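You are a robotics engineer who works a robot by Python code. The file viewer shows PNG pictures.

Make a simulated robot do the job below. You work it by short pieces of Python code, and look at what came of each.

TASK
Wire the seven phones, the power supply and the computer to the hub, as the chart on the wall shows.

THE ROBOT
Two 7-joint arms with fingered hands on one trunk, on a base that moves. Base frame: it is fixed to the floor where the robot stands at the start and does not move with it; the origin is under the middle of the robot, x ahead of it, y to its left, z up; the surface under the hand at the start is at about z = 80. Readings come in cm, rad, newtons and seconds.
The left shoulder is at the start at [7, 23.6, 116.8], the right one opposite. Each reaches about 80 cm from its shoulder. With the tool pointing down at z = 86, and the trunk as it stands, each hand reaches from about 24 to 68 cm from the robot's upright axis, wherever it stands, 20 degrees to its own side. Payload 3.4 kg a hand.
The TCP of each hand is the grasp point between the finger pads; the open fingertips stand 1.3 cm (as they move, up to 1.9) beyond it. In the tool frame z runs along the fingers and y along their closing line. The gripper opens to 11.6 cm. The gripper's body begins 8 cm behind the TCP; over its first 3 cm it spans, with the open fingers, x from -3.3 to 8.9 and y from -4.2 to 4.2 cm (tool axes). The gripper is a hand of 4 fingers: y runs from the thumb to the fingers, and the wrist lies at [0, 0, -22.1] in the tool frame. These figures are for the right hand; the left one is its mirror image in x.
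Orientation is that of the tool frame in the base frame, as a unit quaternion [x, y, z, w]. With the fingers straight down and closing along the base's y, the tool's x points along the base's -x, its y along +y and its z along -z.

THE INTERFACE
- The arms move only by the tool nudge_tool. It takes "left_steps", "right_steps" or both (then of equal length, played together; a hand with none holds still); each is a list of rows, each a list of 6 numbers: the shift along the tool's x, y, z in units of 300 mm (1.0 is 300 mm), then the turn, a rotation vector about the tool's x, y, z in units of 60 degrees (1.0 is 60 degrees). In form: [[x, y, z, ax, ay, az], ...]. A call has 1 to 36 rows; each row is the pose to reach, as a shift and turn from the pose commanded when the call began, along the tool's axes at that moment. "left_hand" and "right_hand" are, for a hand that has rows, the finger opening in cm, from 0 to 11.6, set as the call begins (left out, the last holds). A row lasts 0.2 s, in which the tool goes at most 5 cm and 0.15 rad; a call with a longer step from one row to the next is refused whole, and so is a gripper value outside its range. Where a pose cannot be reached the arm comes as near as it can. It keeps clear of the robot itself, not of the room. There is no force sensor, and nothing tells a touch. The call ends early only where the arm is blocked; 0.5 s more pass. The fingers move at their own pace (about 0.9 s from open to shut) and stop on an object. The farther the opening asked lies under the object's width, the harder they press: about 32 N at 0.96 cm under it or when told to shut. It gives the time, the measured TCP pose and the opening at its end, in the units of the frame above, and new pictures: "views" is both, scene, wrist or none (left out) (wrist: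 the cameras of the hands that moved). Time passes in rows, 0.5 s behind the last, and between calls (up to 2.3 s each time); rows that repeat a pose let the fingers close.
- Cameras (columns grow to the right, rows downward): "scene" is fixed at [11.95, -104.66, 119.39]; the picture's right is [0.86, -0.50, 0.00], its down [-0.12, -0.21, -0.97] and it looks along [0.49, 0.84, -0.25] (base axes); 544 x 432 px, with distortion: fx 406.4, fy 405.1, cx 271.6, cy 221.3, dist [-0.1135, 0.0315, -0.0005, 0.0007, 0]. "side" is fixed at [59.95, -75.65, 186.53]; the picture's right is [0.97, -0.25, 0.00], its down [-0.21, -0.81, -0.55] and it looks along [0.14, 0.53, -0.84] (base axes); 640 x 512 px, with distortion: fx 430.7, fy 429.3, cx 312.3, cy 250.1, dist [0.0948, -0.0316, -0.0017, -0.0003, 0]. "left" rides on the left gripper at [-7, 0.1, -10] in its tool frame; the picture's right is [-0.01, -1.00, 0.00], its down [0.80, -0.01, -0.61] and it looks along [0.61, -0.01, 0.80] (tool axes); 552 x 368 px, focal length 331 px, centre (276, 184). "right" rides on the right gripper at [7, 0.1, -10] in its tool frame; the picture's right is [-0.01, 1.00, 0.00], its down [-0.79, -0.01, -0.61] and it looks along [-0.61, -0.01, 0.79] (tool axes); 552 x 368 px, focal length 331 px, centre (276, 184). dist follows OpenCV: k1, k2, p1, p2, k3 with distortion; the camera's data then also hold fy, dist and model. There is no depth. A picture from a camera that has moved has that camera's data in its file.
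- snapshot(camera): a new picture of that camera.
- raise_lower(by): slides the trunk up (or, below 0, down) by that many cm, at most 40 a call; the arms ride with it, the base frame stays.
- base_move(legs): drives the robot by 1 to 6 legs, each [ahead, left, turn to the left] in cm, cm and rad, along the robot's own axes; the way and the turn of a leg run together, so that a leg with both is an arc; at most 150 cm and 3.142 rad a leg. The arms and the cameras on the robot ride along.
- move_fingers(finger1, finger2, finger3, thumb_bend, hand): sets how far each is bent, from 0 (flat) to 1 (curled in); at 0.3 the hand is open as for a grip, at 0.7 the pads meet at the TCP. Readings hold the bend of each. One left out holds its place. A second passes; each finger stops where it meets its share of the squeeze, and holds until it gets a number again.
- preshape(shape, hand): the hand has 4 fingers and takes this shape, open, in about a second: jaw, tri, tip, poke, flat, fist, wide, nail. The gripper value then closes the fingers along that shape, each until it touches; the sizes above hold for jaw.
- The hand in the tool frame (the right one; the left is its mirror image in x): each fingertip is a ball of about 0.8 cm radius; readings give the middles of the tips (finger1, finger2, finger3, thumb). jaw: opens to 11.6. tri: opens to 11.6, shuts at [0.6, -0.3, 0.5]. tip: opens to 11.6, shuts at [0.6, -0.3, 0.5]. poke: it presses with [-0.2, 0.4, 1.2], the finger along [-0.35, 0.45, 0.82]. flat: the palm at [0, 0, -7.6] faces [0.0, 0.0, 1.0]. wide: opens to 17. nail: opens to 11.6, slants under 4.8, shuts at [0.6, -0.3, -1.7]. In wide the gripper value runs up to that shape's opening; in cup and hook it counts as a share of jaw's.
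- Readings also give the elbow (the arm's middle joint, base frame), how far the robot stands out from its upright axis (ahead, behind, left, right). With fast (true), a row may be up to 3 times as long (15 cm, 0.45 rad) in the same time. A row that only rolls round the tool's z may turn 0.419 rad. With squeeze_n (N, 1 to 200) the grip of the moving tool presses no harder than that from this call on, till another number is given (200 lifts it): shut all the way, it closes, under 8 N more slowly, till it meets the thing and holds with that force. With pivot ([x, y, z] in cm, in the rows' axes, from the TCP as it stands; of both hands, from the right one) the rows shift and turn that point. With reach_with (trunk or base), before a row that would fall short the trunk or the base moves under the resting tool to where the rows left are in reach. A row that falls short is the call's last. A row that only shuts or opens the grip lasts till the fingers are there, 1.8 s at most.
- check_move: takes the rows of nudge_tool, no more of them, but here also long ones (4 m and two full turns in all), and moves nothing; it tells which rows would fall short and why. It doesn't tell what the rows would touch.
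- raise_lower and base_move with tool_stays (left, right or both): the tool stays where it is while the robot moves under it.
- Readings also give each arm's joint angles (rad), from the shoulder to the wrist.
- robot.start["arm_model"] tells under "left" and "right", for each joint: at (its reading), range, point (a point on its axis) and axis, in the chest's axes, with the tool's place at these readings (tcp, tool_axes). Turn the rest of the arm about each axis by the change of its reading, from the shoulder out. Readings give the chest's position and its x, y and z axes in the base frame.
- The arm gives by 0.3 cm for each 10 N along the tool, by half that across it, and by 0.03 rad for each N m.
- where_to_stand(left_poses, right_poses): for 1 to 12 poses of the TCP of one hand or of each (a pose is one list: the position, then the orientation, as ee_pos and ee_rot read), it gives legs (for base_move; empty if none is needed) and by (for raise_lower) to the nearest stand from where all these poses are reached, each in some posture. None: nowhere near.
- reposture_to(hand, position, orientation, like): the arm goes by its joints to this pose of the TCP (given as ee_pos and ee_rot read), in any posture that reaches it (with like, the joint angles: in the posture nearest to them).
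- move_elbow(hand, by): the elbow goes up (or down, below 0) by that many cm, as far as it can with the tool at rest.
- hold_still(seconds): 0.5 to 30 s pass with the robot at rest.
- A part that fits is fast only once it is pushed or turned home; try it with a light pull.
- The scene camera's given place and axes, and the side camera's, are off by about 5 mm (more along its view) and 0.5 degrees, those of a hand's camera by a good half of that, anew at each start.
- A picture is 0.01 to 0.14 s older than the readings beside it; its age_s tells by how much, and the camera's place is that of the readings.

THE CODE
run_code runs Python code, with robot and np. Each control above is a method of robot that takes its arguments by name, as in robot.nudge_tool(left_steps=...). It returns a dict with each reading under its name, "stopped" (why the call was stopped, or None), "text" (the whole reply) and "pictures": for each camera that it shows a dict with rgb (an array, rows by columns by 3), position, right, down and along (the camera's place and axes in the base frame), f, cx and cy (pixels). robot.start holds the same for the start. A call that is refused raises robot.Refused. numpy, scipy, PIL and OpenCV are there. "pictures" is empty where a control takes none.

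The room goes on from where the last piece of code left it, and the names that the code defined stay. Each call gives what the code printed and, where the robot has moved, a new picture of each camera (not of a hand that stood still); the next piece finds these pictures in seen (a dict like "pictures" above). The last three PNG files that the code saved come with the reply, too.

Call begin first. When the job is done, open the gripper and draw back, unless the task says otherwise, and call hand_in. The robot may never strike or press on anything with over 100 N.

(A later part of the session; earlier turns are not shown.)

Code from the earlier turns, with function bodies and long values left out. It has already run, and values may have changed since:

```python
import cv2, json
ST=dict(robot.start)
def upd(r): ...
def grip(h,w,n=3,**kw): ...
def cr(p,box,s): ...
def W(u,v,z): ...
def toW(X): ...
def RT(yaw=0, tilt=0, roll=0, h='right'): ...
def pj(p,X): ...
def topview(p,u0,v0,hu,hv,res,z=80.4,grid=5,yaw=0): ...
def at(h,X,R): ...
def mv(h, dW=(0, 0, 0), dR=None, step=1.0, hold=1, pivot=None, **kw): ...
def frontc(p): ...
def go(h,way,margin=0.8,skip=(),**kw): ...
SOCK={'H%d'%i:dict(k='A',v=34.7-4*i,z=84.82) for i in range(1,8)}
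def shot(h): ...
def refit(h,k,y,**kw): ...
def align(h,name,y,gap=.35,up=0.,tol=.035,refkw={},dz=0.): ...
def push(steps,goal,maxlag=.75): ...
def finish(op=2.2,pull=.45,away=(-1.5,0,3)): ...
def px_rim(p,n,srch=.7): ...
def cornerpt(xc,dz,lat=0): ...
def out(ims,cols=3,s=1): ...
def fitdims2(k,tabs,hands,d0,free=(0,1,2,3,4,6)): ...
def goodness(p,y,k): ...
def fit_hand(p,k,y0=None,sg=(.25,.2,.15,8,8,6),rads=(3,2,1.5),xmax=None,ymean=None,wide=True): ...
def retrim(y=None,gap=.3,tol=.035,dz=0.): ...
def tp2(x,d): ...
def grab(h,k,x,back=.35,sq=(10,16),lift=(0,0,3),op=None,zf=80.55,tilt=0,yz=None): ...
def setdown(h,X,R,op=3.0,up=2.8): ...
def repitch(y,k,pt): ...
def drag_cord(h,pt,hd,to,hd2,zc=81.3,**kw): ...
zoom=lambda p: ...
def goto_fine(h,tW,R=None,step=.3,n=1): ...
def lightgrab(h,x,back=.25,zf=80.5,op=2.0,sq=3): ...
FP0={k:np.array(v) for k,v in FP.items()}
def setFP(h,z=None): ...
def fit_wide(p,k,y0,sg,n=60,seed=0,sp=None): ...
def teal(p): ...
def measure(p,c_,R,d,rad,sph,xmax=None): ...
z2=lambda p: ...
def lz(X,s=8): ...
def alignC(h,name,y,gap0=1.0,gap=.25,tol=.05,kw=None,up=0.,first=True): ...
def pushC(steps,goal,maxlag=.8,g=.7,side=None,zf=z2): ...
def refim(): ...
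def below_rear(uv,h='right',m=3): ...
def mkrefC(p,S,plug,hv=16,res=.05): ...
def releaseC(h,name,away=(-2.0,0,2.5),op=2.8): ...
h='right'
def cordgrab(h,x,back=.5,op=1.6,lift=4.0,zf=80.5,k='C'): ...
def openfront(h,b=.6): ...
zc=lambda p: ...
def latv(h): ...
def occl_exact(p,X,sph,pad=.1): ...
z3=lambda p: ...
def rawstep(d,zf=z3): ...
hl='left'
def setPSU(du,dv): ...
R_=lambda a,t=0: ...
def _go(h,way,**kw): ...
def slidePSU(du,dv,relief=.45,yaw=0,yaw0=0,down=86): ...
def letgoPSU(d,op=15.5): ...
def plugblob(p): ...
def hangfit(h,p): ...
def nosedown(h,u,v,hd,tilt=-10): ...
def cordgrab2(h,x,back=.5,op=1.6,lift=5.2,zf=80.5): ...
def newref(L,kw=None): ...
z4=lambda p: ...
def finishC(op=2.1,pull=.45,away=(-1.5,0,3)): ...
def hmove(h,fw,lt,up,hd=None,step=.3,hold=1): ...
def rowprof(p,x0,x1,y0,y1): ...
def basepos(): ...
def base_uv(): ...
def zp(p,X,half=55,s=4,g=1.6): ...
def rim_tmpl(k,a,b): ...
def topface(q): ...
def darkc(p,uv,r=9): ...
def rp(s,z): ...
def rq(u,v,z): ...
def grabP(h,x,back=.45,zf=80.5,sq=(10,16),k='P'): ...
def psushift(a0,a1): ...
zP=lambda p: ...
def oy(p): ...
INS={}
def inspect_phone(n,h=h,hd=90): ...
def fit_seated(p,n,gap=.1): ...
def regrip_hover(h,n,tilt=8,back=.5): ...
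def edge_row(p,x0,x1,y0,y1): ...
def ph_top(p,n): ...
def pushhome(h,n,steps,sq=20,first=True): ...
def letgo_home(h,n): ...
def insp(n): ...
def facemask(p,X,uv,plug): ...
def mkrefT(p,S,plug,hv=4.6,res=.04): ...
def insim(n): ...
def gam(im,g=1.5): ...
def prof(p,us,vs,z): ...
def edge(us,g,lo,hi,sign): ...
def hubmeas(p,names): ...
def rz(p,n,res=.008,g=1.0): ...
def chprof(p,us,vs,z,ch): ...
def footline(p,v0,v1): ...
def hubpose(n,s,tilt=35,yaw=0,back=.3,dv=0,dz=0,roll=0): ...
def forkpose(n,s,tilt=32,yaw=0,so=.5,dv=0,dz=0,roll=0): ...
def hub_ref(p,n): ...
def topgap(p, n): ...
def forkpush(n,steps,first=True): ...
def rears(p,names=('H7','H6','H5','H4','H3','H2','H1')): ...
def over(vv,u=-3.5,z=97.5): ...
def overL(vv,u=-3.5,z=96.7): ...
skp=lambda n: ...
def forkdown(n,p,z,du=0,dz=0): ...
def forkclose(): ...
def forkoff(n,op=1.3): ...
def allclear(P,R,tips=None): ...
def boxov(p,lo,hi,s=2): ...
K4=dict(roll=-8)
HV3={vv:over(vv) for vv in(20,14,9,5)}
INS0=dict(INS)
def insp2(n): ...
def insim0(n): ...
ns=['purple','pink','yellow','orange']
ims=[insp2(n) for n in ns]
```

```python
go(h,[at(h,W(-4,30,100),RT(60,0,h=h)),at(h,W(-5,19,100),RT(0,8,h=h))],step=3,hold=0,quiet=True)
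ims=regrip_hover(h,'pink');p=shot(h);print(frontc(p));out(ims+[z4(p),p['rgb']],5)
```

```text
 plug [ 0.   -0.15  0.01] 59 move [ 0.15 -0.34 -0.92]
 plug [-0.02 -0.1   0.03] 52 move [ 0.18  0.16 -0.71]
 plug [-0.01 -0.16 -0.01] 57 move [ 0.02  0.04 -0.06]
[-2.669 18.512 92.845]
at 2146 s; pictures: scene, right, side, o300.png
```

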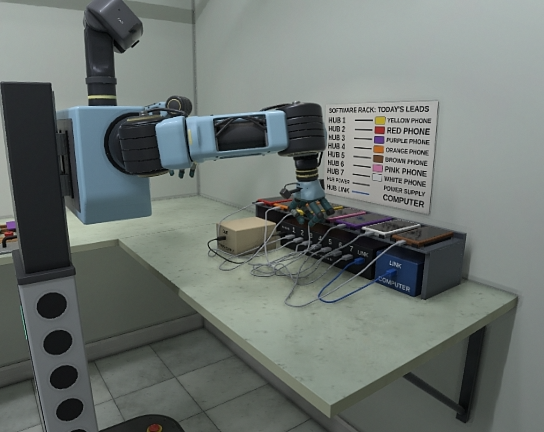

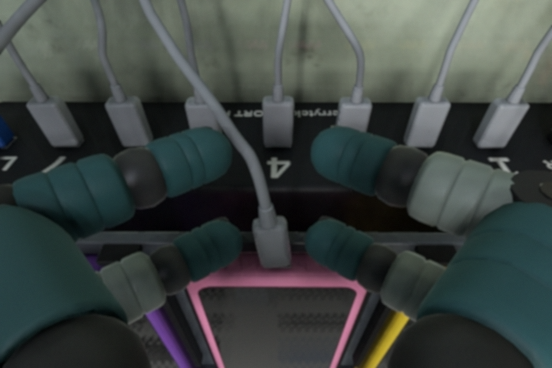

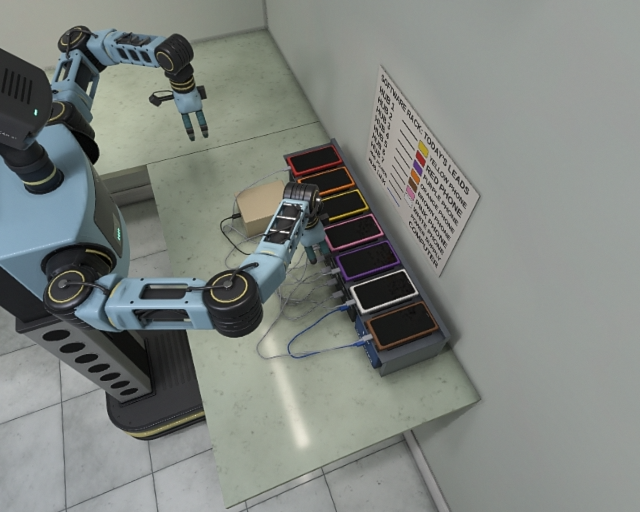

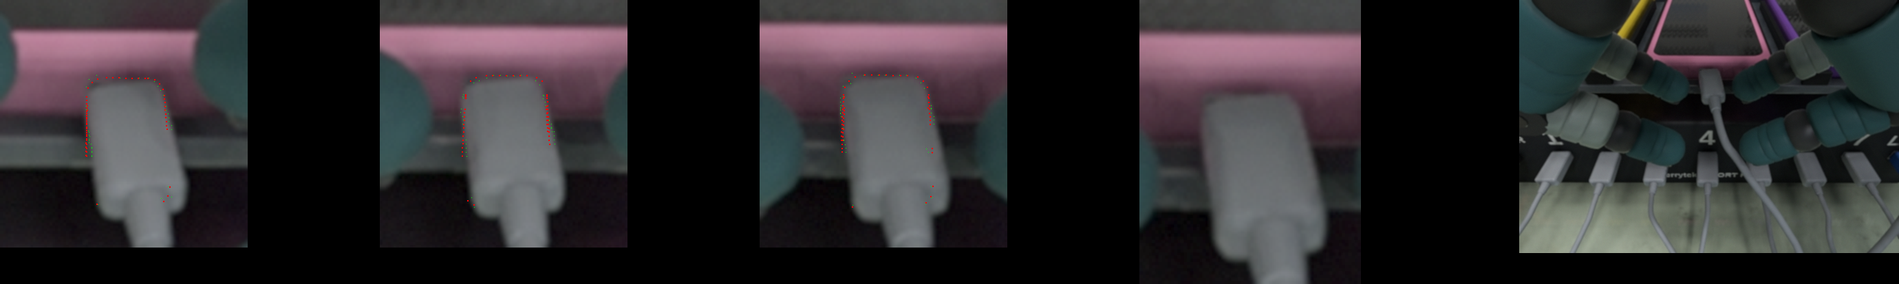

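```python
ims=pushhome(h,'pink',[]);mv(h,(0,.15,0),step=.15,hold=1);p=shot(h);ims.append(z4(p));print(frontc(p))
ims+=pushhome(h,'pink',[.2,.15,.15,.12],first=False);out(ims,6)
```

```text
[[1.96, 0.62, -1.63], [-1.97, 1.02, -1.81], [-2.0, -1.1, -1.79], [1.89, -0.46, -1.64]]
[-2.752 18.663 92.845]
 cmd 0.20 adv 0.16 dz 0.10 top 1.3
 cmd 0.35 adv 0.15 dz -0.03 top 1.2
 cmd 0.50 adv 0.17 dz -0.04 top 1.2
 cmd 0.62 adv 0.27 dz 0.03 top 2.2
at 2151 s; pictures: scene, right, side, o301.png
```

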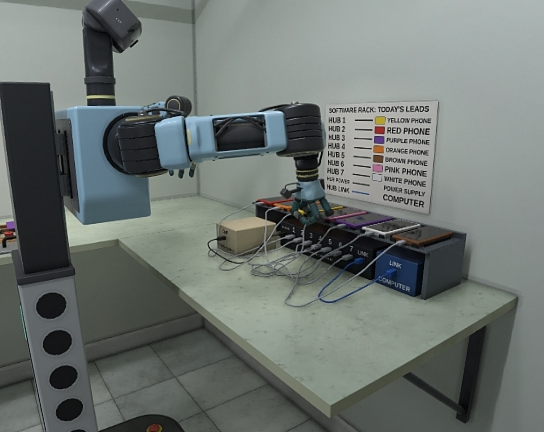

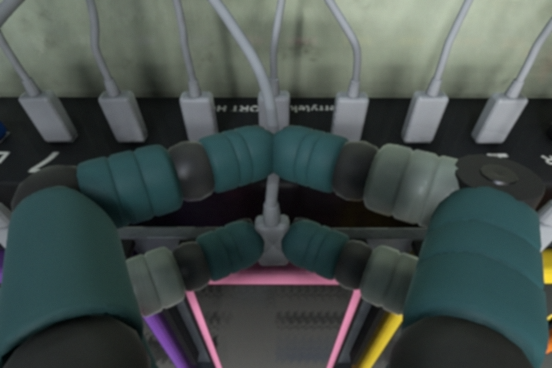

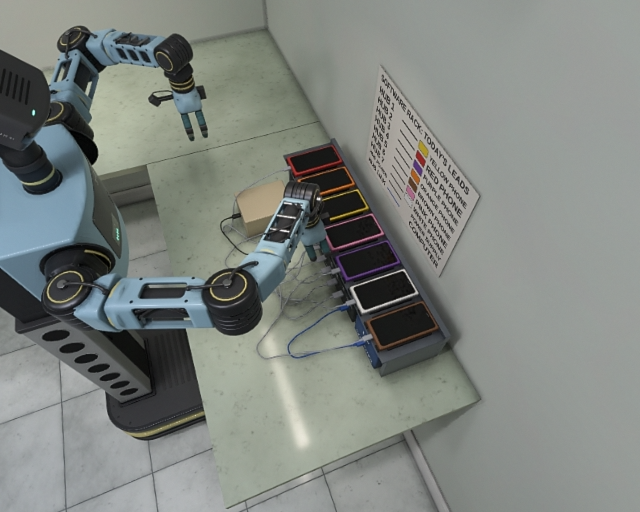

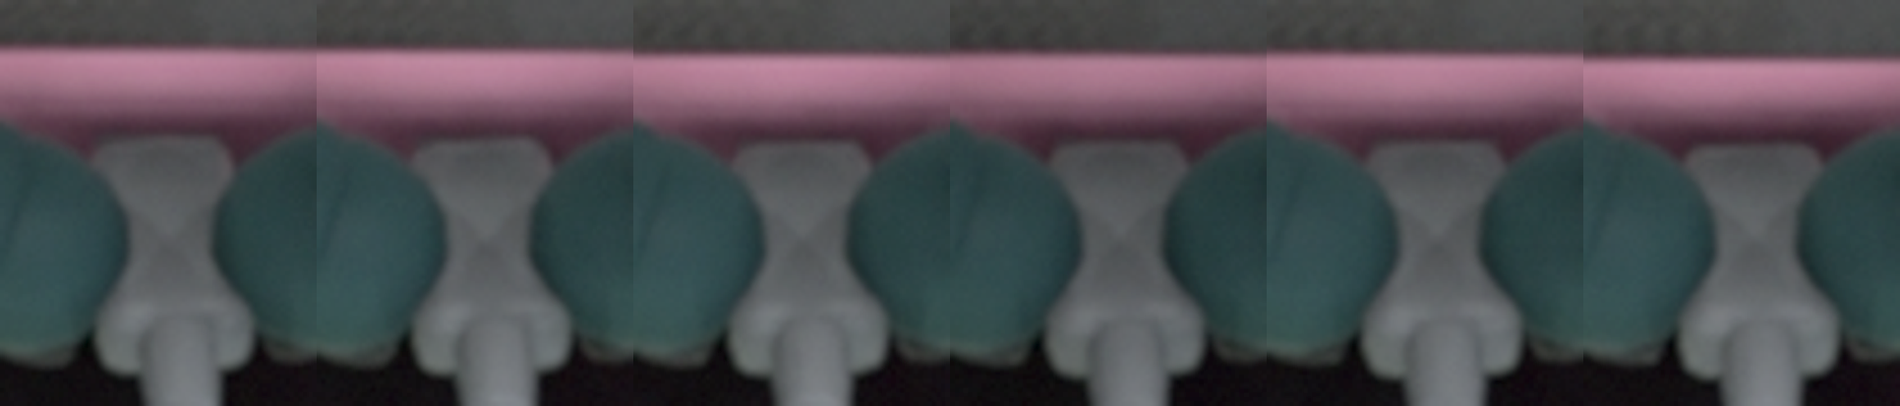

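```python
ims=pushhome(h,'pink',[.12,.12,.1],first=False);letgo_home(h,'pink')
grip(h,6,3);go(h,[at(h,W(-3,18,99),RT(45,0,h=h))],step=3,hold=0,quiet=True);im=insp2('pink');out(ims+[im,insim('purple')],5)
```

```text
cmd 0.74 adv 0.30 dz 0.04 top 3.1
 cmd 0.86 adv 0.41 dz 0.20 top 4.4
 cmd 0.96 adv 0.43 dz 0.18 top 4.5
at 2164 s; pictures: scene, right, side, o302.png
```

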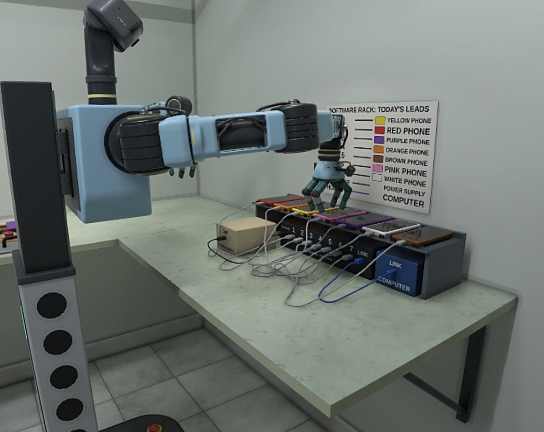

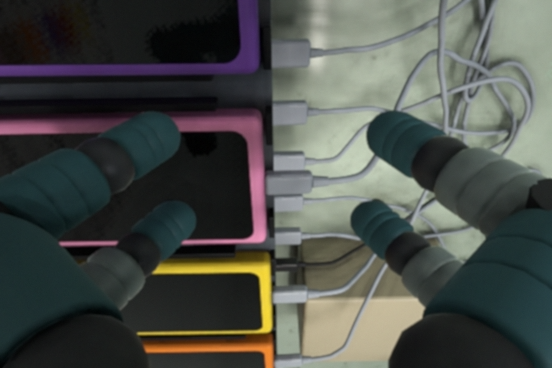

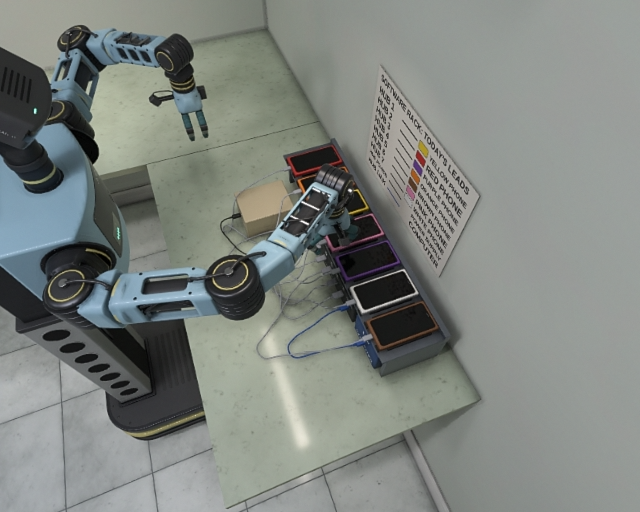

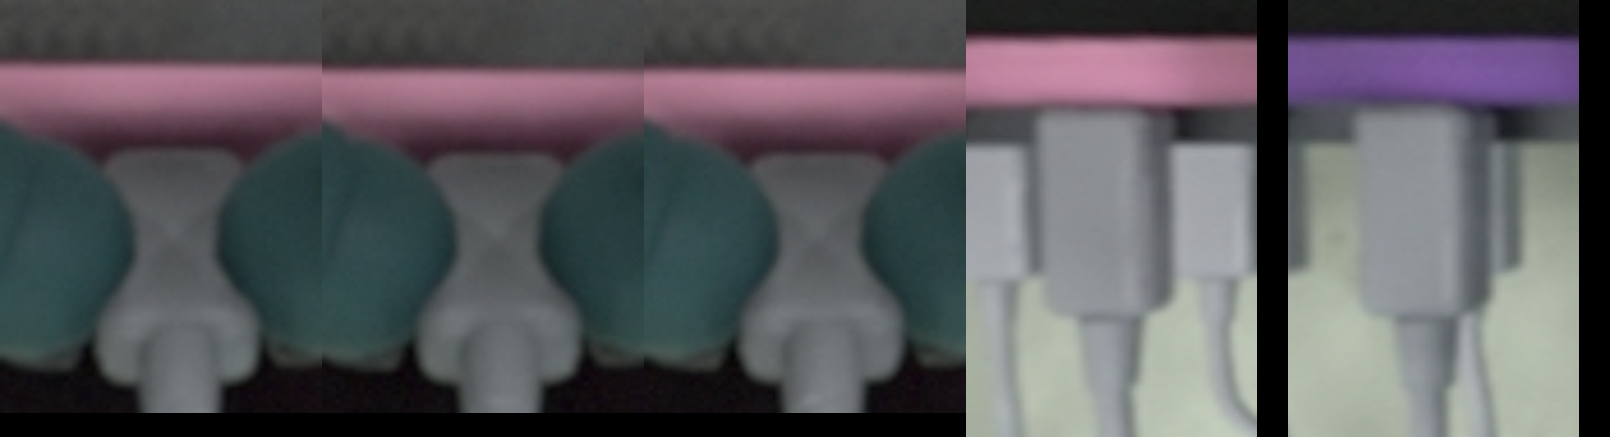

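```python
def phmeas(n):
    p=INS[n];S=SOCK[n];us=np.arange(-5.5,1.5,.01)
    X=np.array([[W(u,v,92.9) for v in S['v']+np.linspace(-1.2,1.2,15)] for u in us]);uv=pj(p,X).astype(np.float32)
    g=cv2.remap(p['rgb'].max(2).astype(np.float32),uv[...,0],uv[...,1],cv2.INTER_CUBIC).mean(1);e1=edge(us,g,S['u']+.3,S['u']+1.1,-1)
    return e1
for n in ['yellow','white','brown']: insp2(n) if n=='yellow' else None
go(h,[at(h,W(-4,20,101),RT(80,0,h=h))],step=3,hold=0,quiet=True)
upd(robot.base_move(legs=[[0,-14,0]]))
for n in ['white','brown']: insp2(n)
ims=[]
for n in ['brown','white','purple','pink','yellow','orange','red']:
    S=SOCK[n];e1=phmeas(n);a=gam(topview(INS[n],e1-1.9,S['v'],2.2,1.3,.01,92.9,0),1.3)
    a=a.copy();yy=int(round((a.shape[0]-1)/2+(3.08-1.9)/.01));a[yy,::6]=(255,0,0);ims.append(a)
out(ims,7)
```

```text
at 2172 s; pictures: scene, right, left, side, o303.png
```

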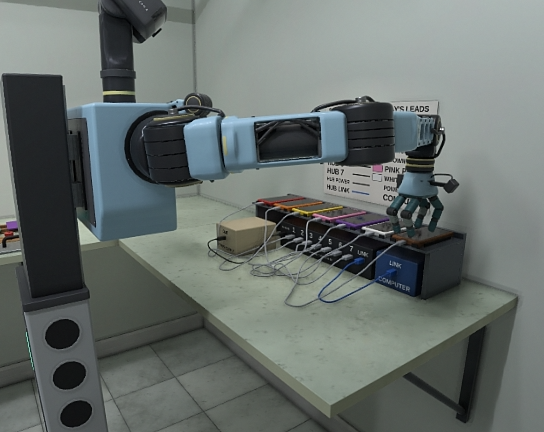

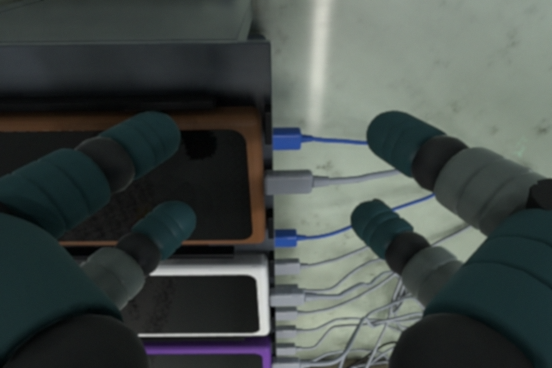

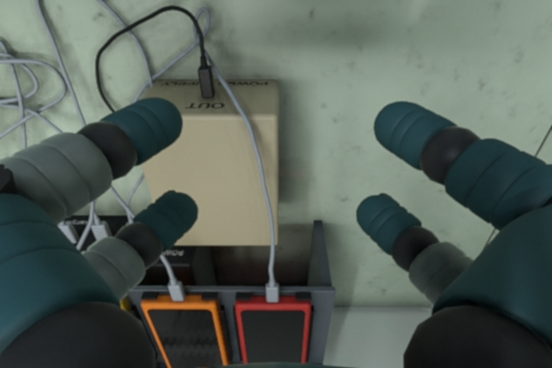

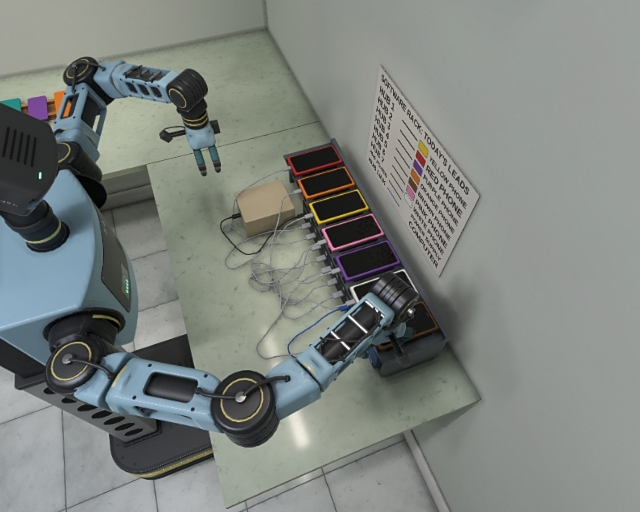

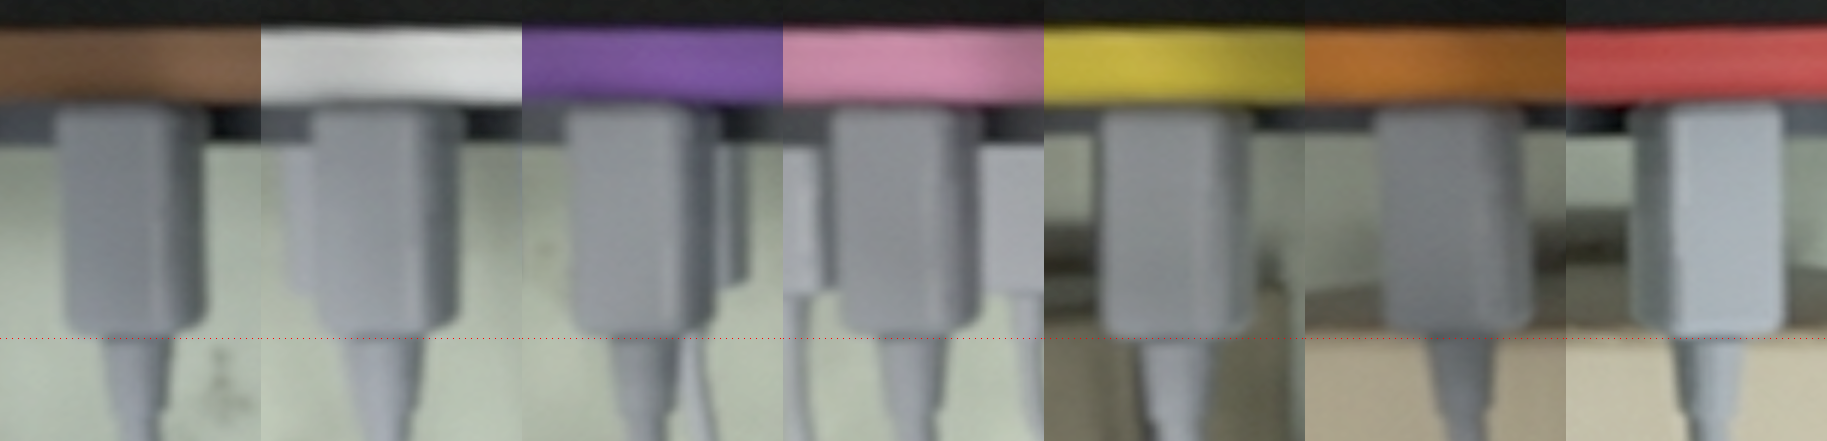

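```python
go(h,[at(h,W(-6,-8,101),RT(80,0,h=h)),at(h,W(-22,-12,104),RT(0,0,h=h))],step=4,hold=0,quiet=True)
go(hl,[at(hl,W(-10,38,102),RT(-50,0,h=hl))],step=4,hold=0,quiet=True)
HL3={vv:overL(vv) for vv in(32,27)}
out([gam(topview(HL3[vv],-2.2,26,2.6,12,.014,85.25,0)) for vv in HL3],1)
go(hl,[at(hl,W(-8,32,101),RT(-90,0,h=hl)),at(hl,W(-20.5,41,96),RT(-90,0,h=hl))],step=3,hold=2,quiet=True);pO=shot(hl)
out([pO['rgb'],gam(topview(pO,-20.3,41.35,2.4,1.8,.012,85.0,0))],2,1.3)
```

```text
at 2183 s; pictures: scene, right, left, side, o304.png, o305.png
```

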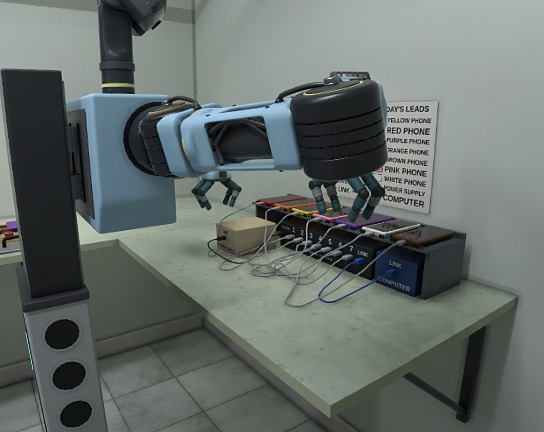

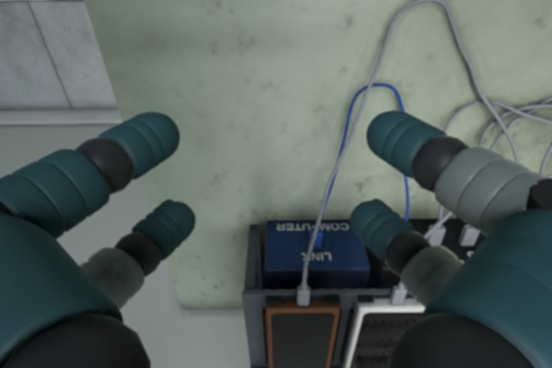

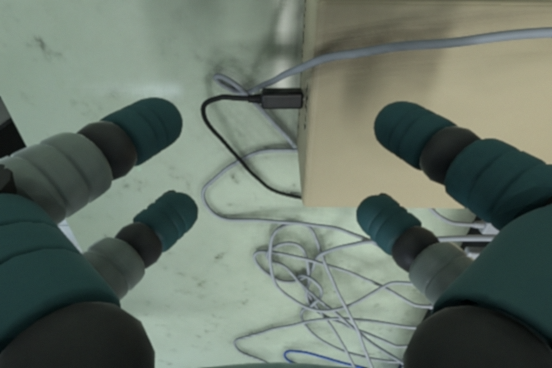

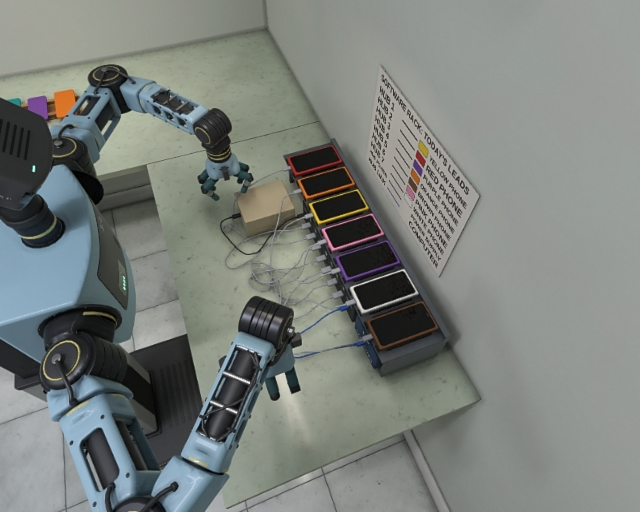

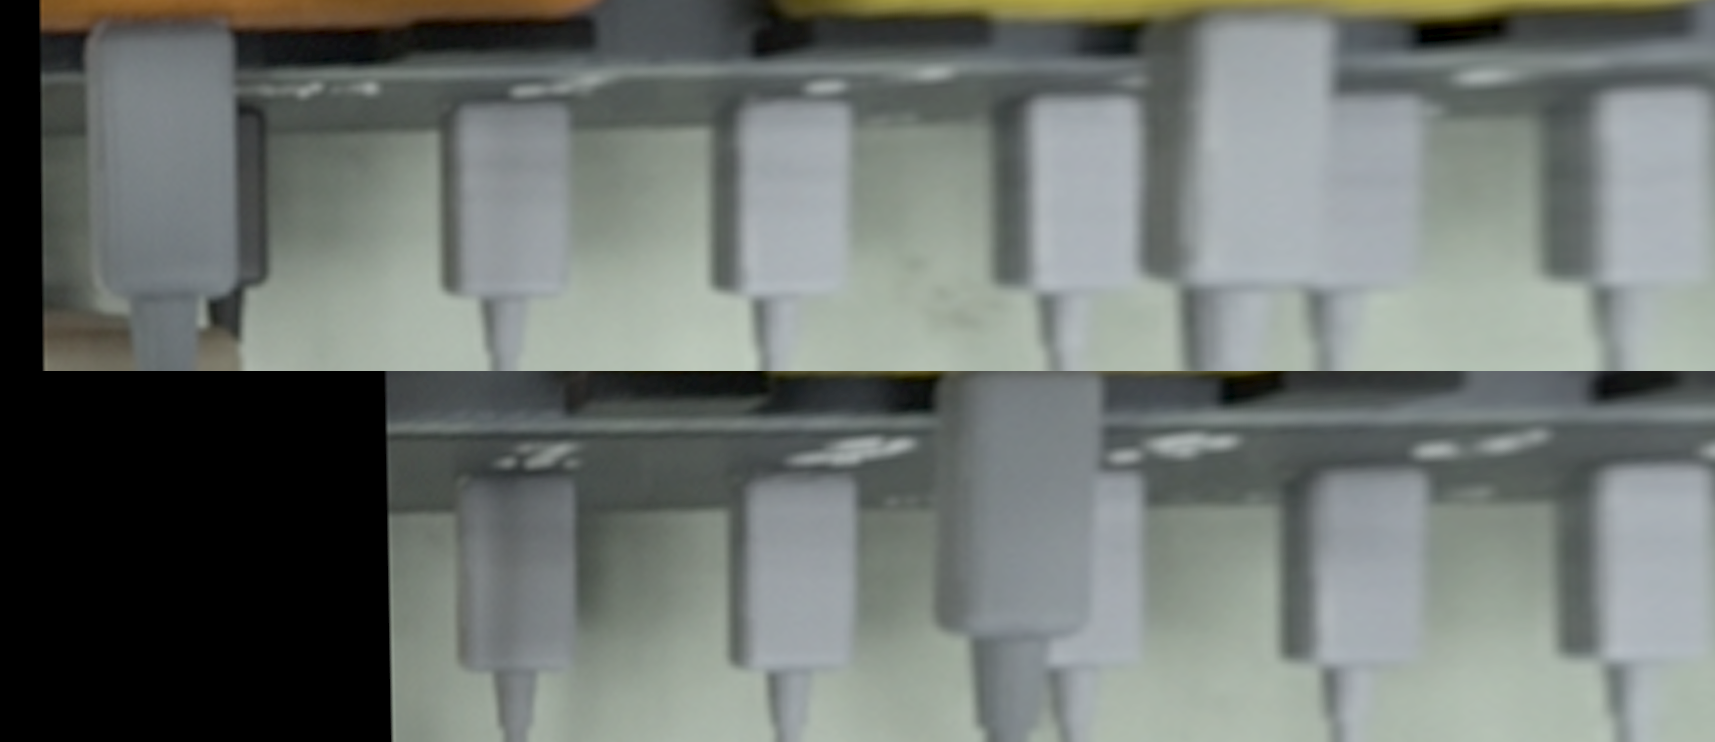

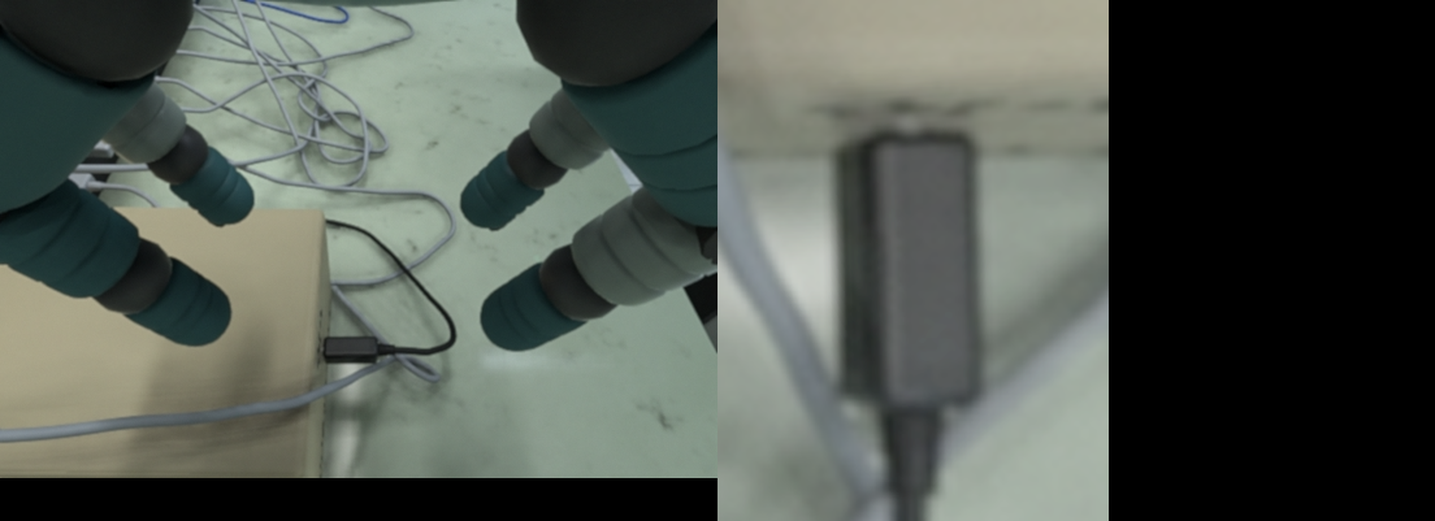

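```python
ims=[];PO=[]
for uu,vv in((-19.8,42),(-19.3,42),(-19.5,44)):
    go(hl,[at(hl,W(uu,vv,94.0),RT(-90,0,h=hl))],step=2,hold=3,quiet=True);q=shot(hl);PO.append(q);print(toW(np.array(q['position'])))
    ims.append(gam(topview(q,-20.3,41.35,2.4,1.8,.008,85.0,0),1.2))
out(ims,3)
```

```text
[-19.73   50.801 102.391]
[-19.367  50.623 102.151]
[-19.772  52.726 102.28 ]
at 2186 s; pictures: scene, left, side, o306.png
```

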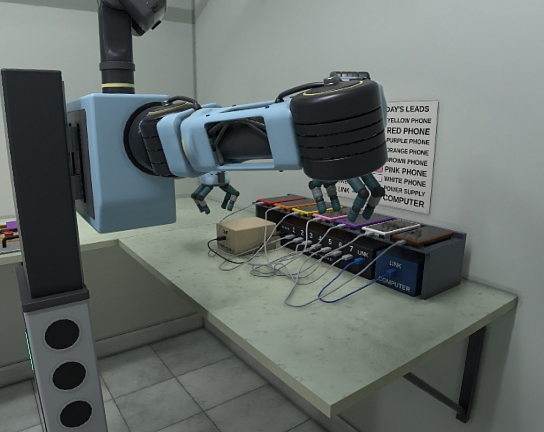

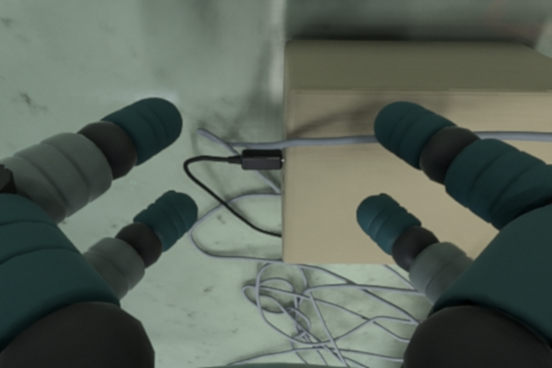

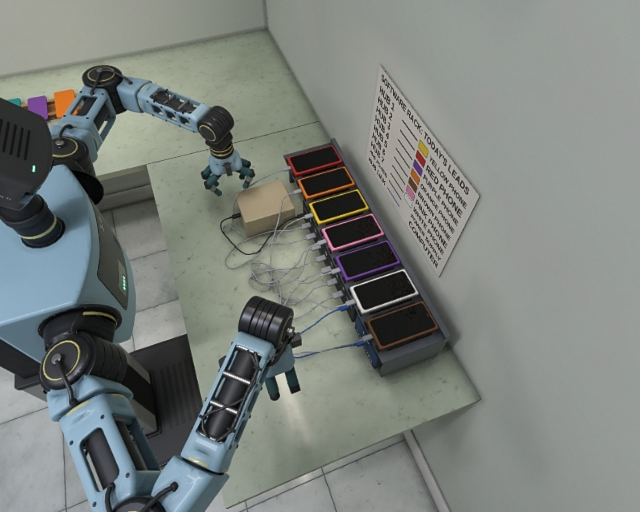

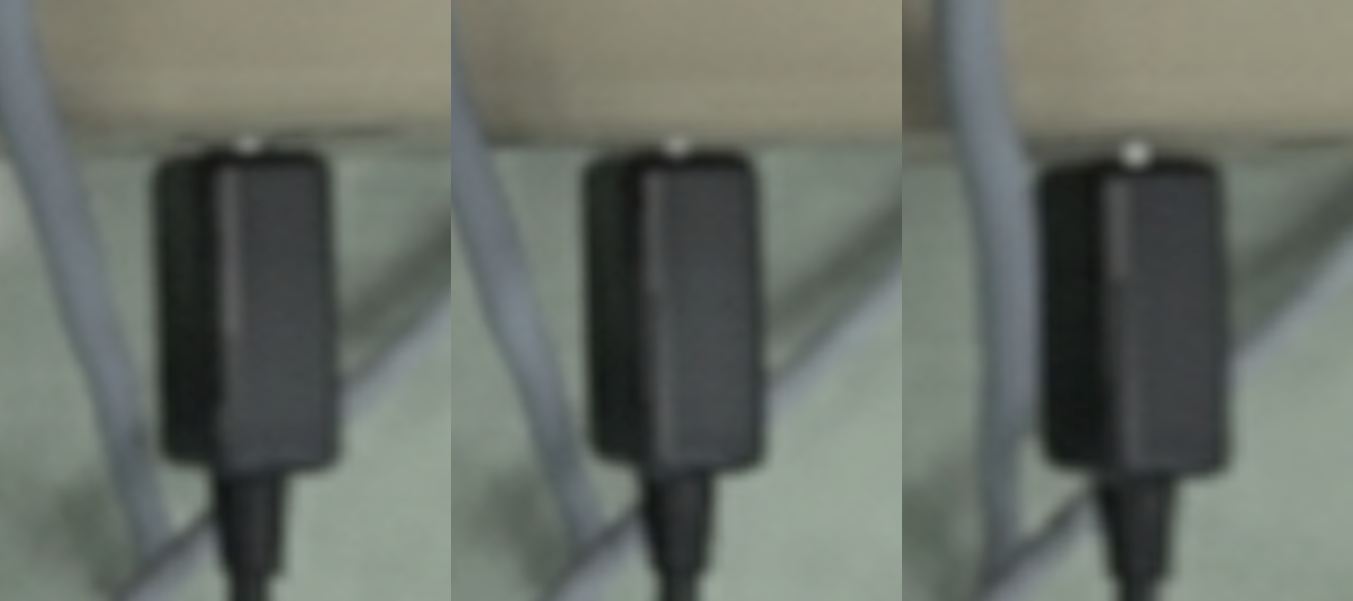

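```python
go(hl,[at(hl,W(-20,40,101),RT(-60,0,h=hl))],step=3,hold=0,quiet=True);grip(hl,11.6,4)
TV=[]
for uu,vv,hd_ in((-16,30,0),(-16,20,0),(-16,13,-20)):
    go(hl,[at(hl,W(uu,vv,101),RT(hd_,-22,h=hl))],step=3,hold=2,quiet=True);TV.append(shot(hl))
for q in TV: out([gam(q['rgb'],1.1)],1,1) if False else None
out([cr(q,(0,0,552,368),2.0) for q in TV[:2]],1,1);out([cr(TV[2],(0,0,552,368),2.4)],1,1)
```

```text
at 2194 s; pictures: scene, left, side, o307.png, o308.png
```

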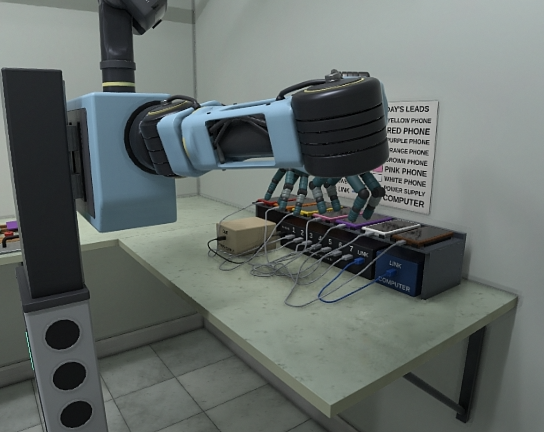

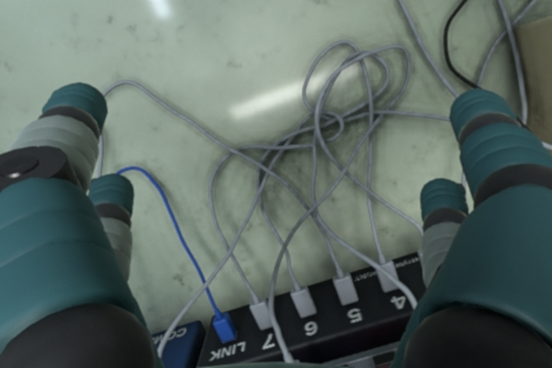

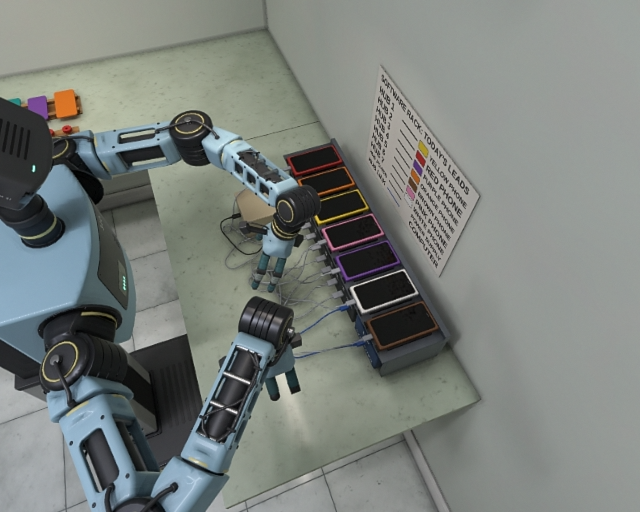

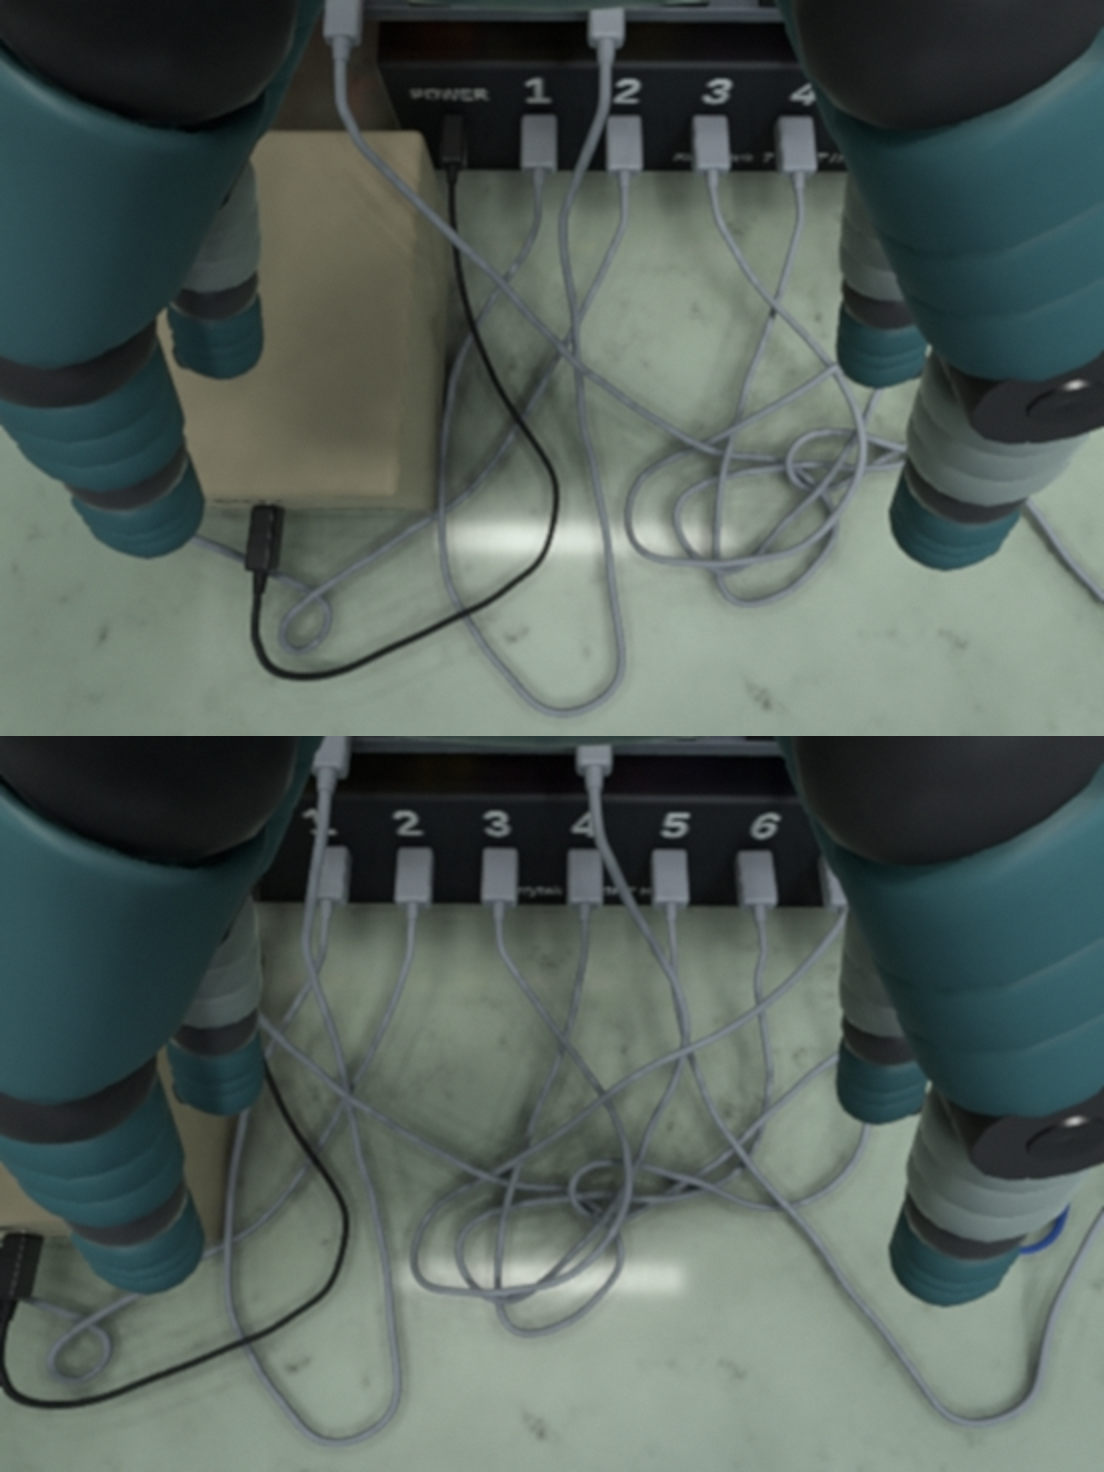

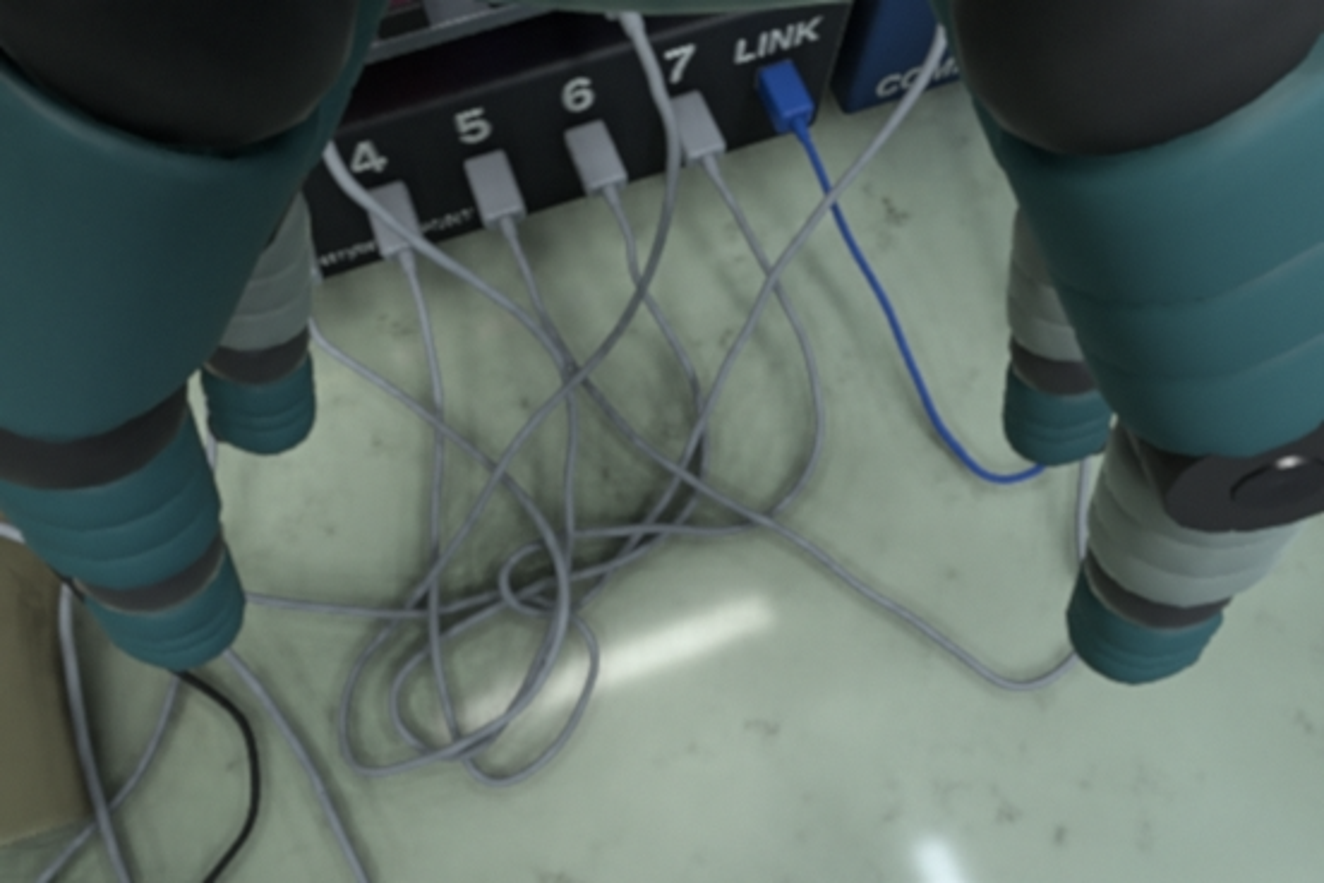

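```python
go(hl,[at(hl,W(-22,30,106),RT(0,0,h=hl)),at(hl,W(-26,46,106),RT(0,0,h=hl))],step=4,hold=0,quiet=True)
upd(robot.preshape(shape='jaw',hand=hl));upd(robot.preshape(shape='jaw',hand=h))
grip(hl,11.6,3,squeeze_n=200);go(h,[at(h,W(-26,-10,106),RT(0,0,h=h))],step=4,hold=0,quiet=True);grip(h,11.6,3,squeeze_n=200)
upd(robot.base_move(legs=[[-14,0,0]]))
s1=robot.snapshot(camera='side')['pictures']['side'];s2=robot.snapshot(camera='scene')['pictures']['scene']
st=robot.start['pictures'];print(st.keys())
out([cr(st['side'],(200,120,460,400),3.4),cr(s1,(200,120,460,400),3.4)],2)
out([cr(st['scene'],(190,180,480,330),3.2),cr(s2,(190,180,480,330),3.2)],2)
```

```text
dict_keys(['scene', 'right', 'left', 'side'])
at 2203 s; pictures: scene, right, left, side, o309.png, o310.png
```

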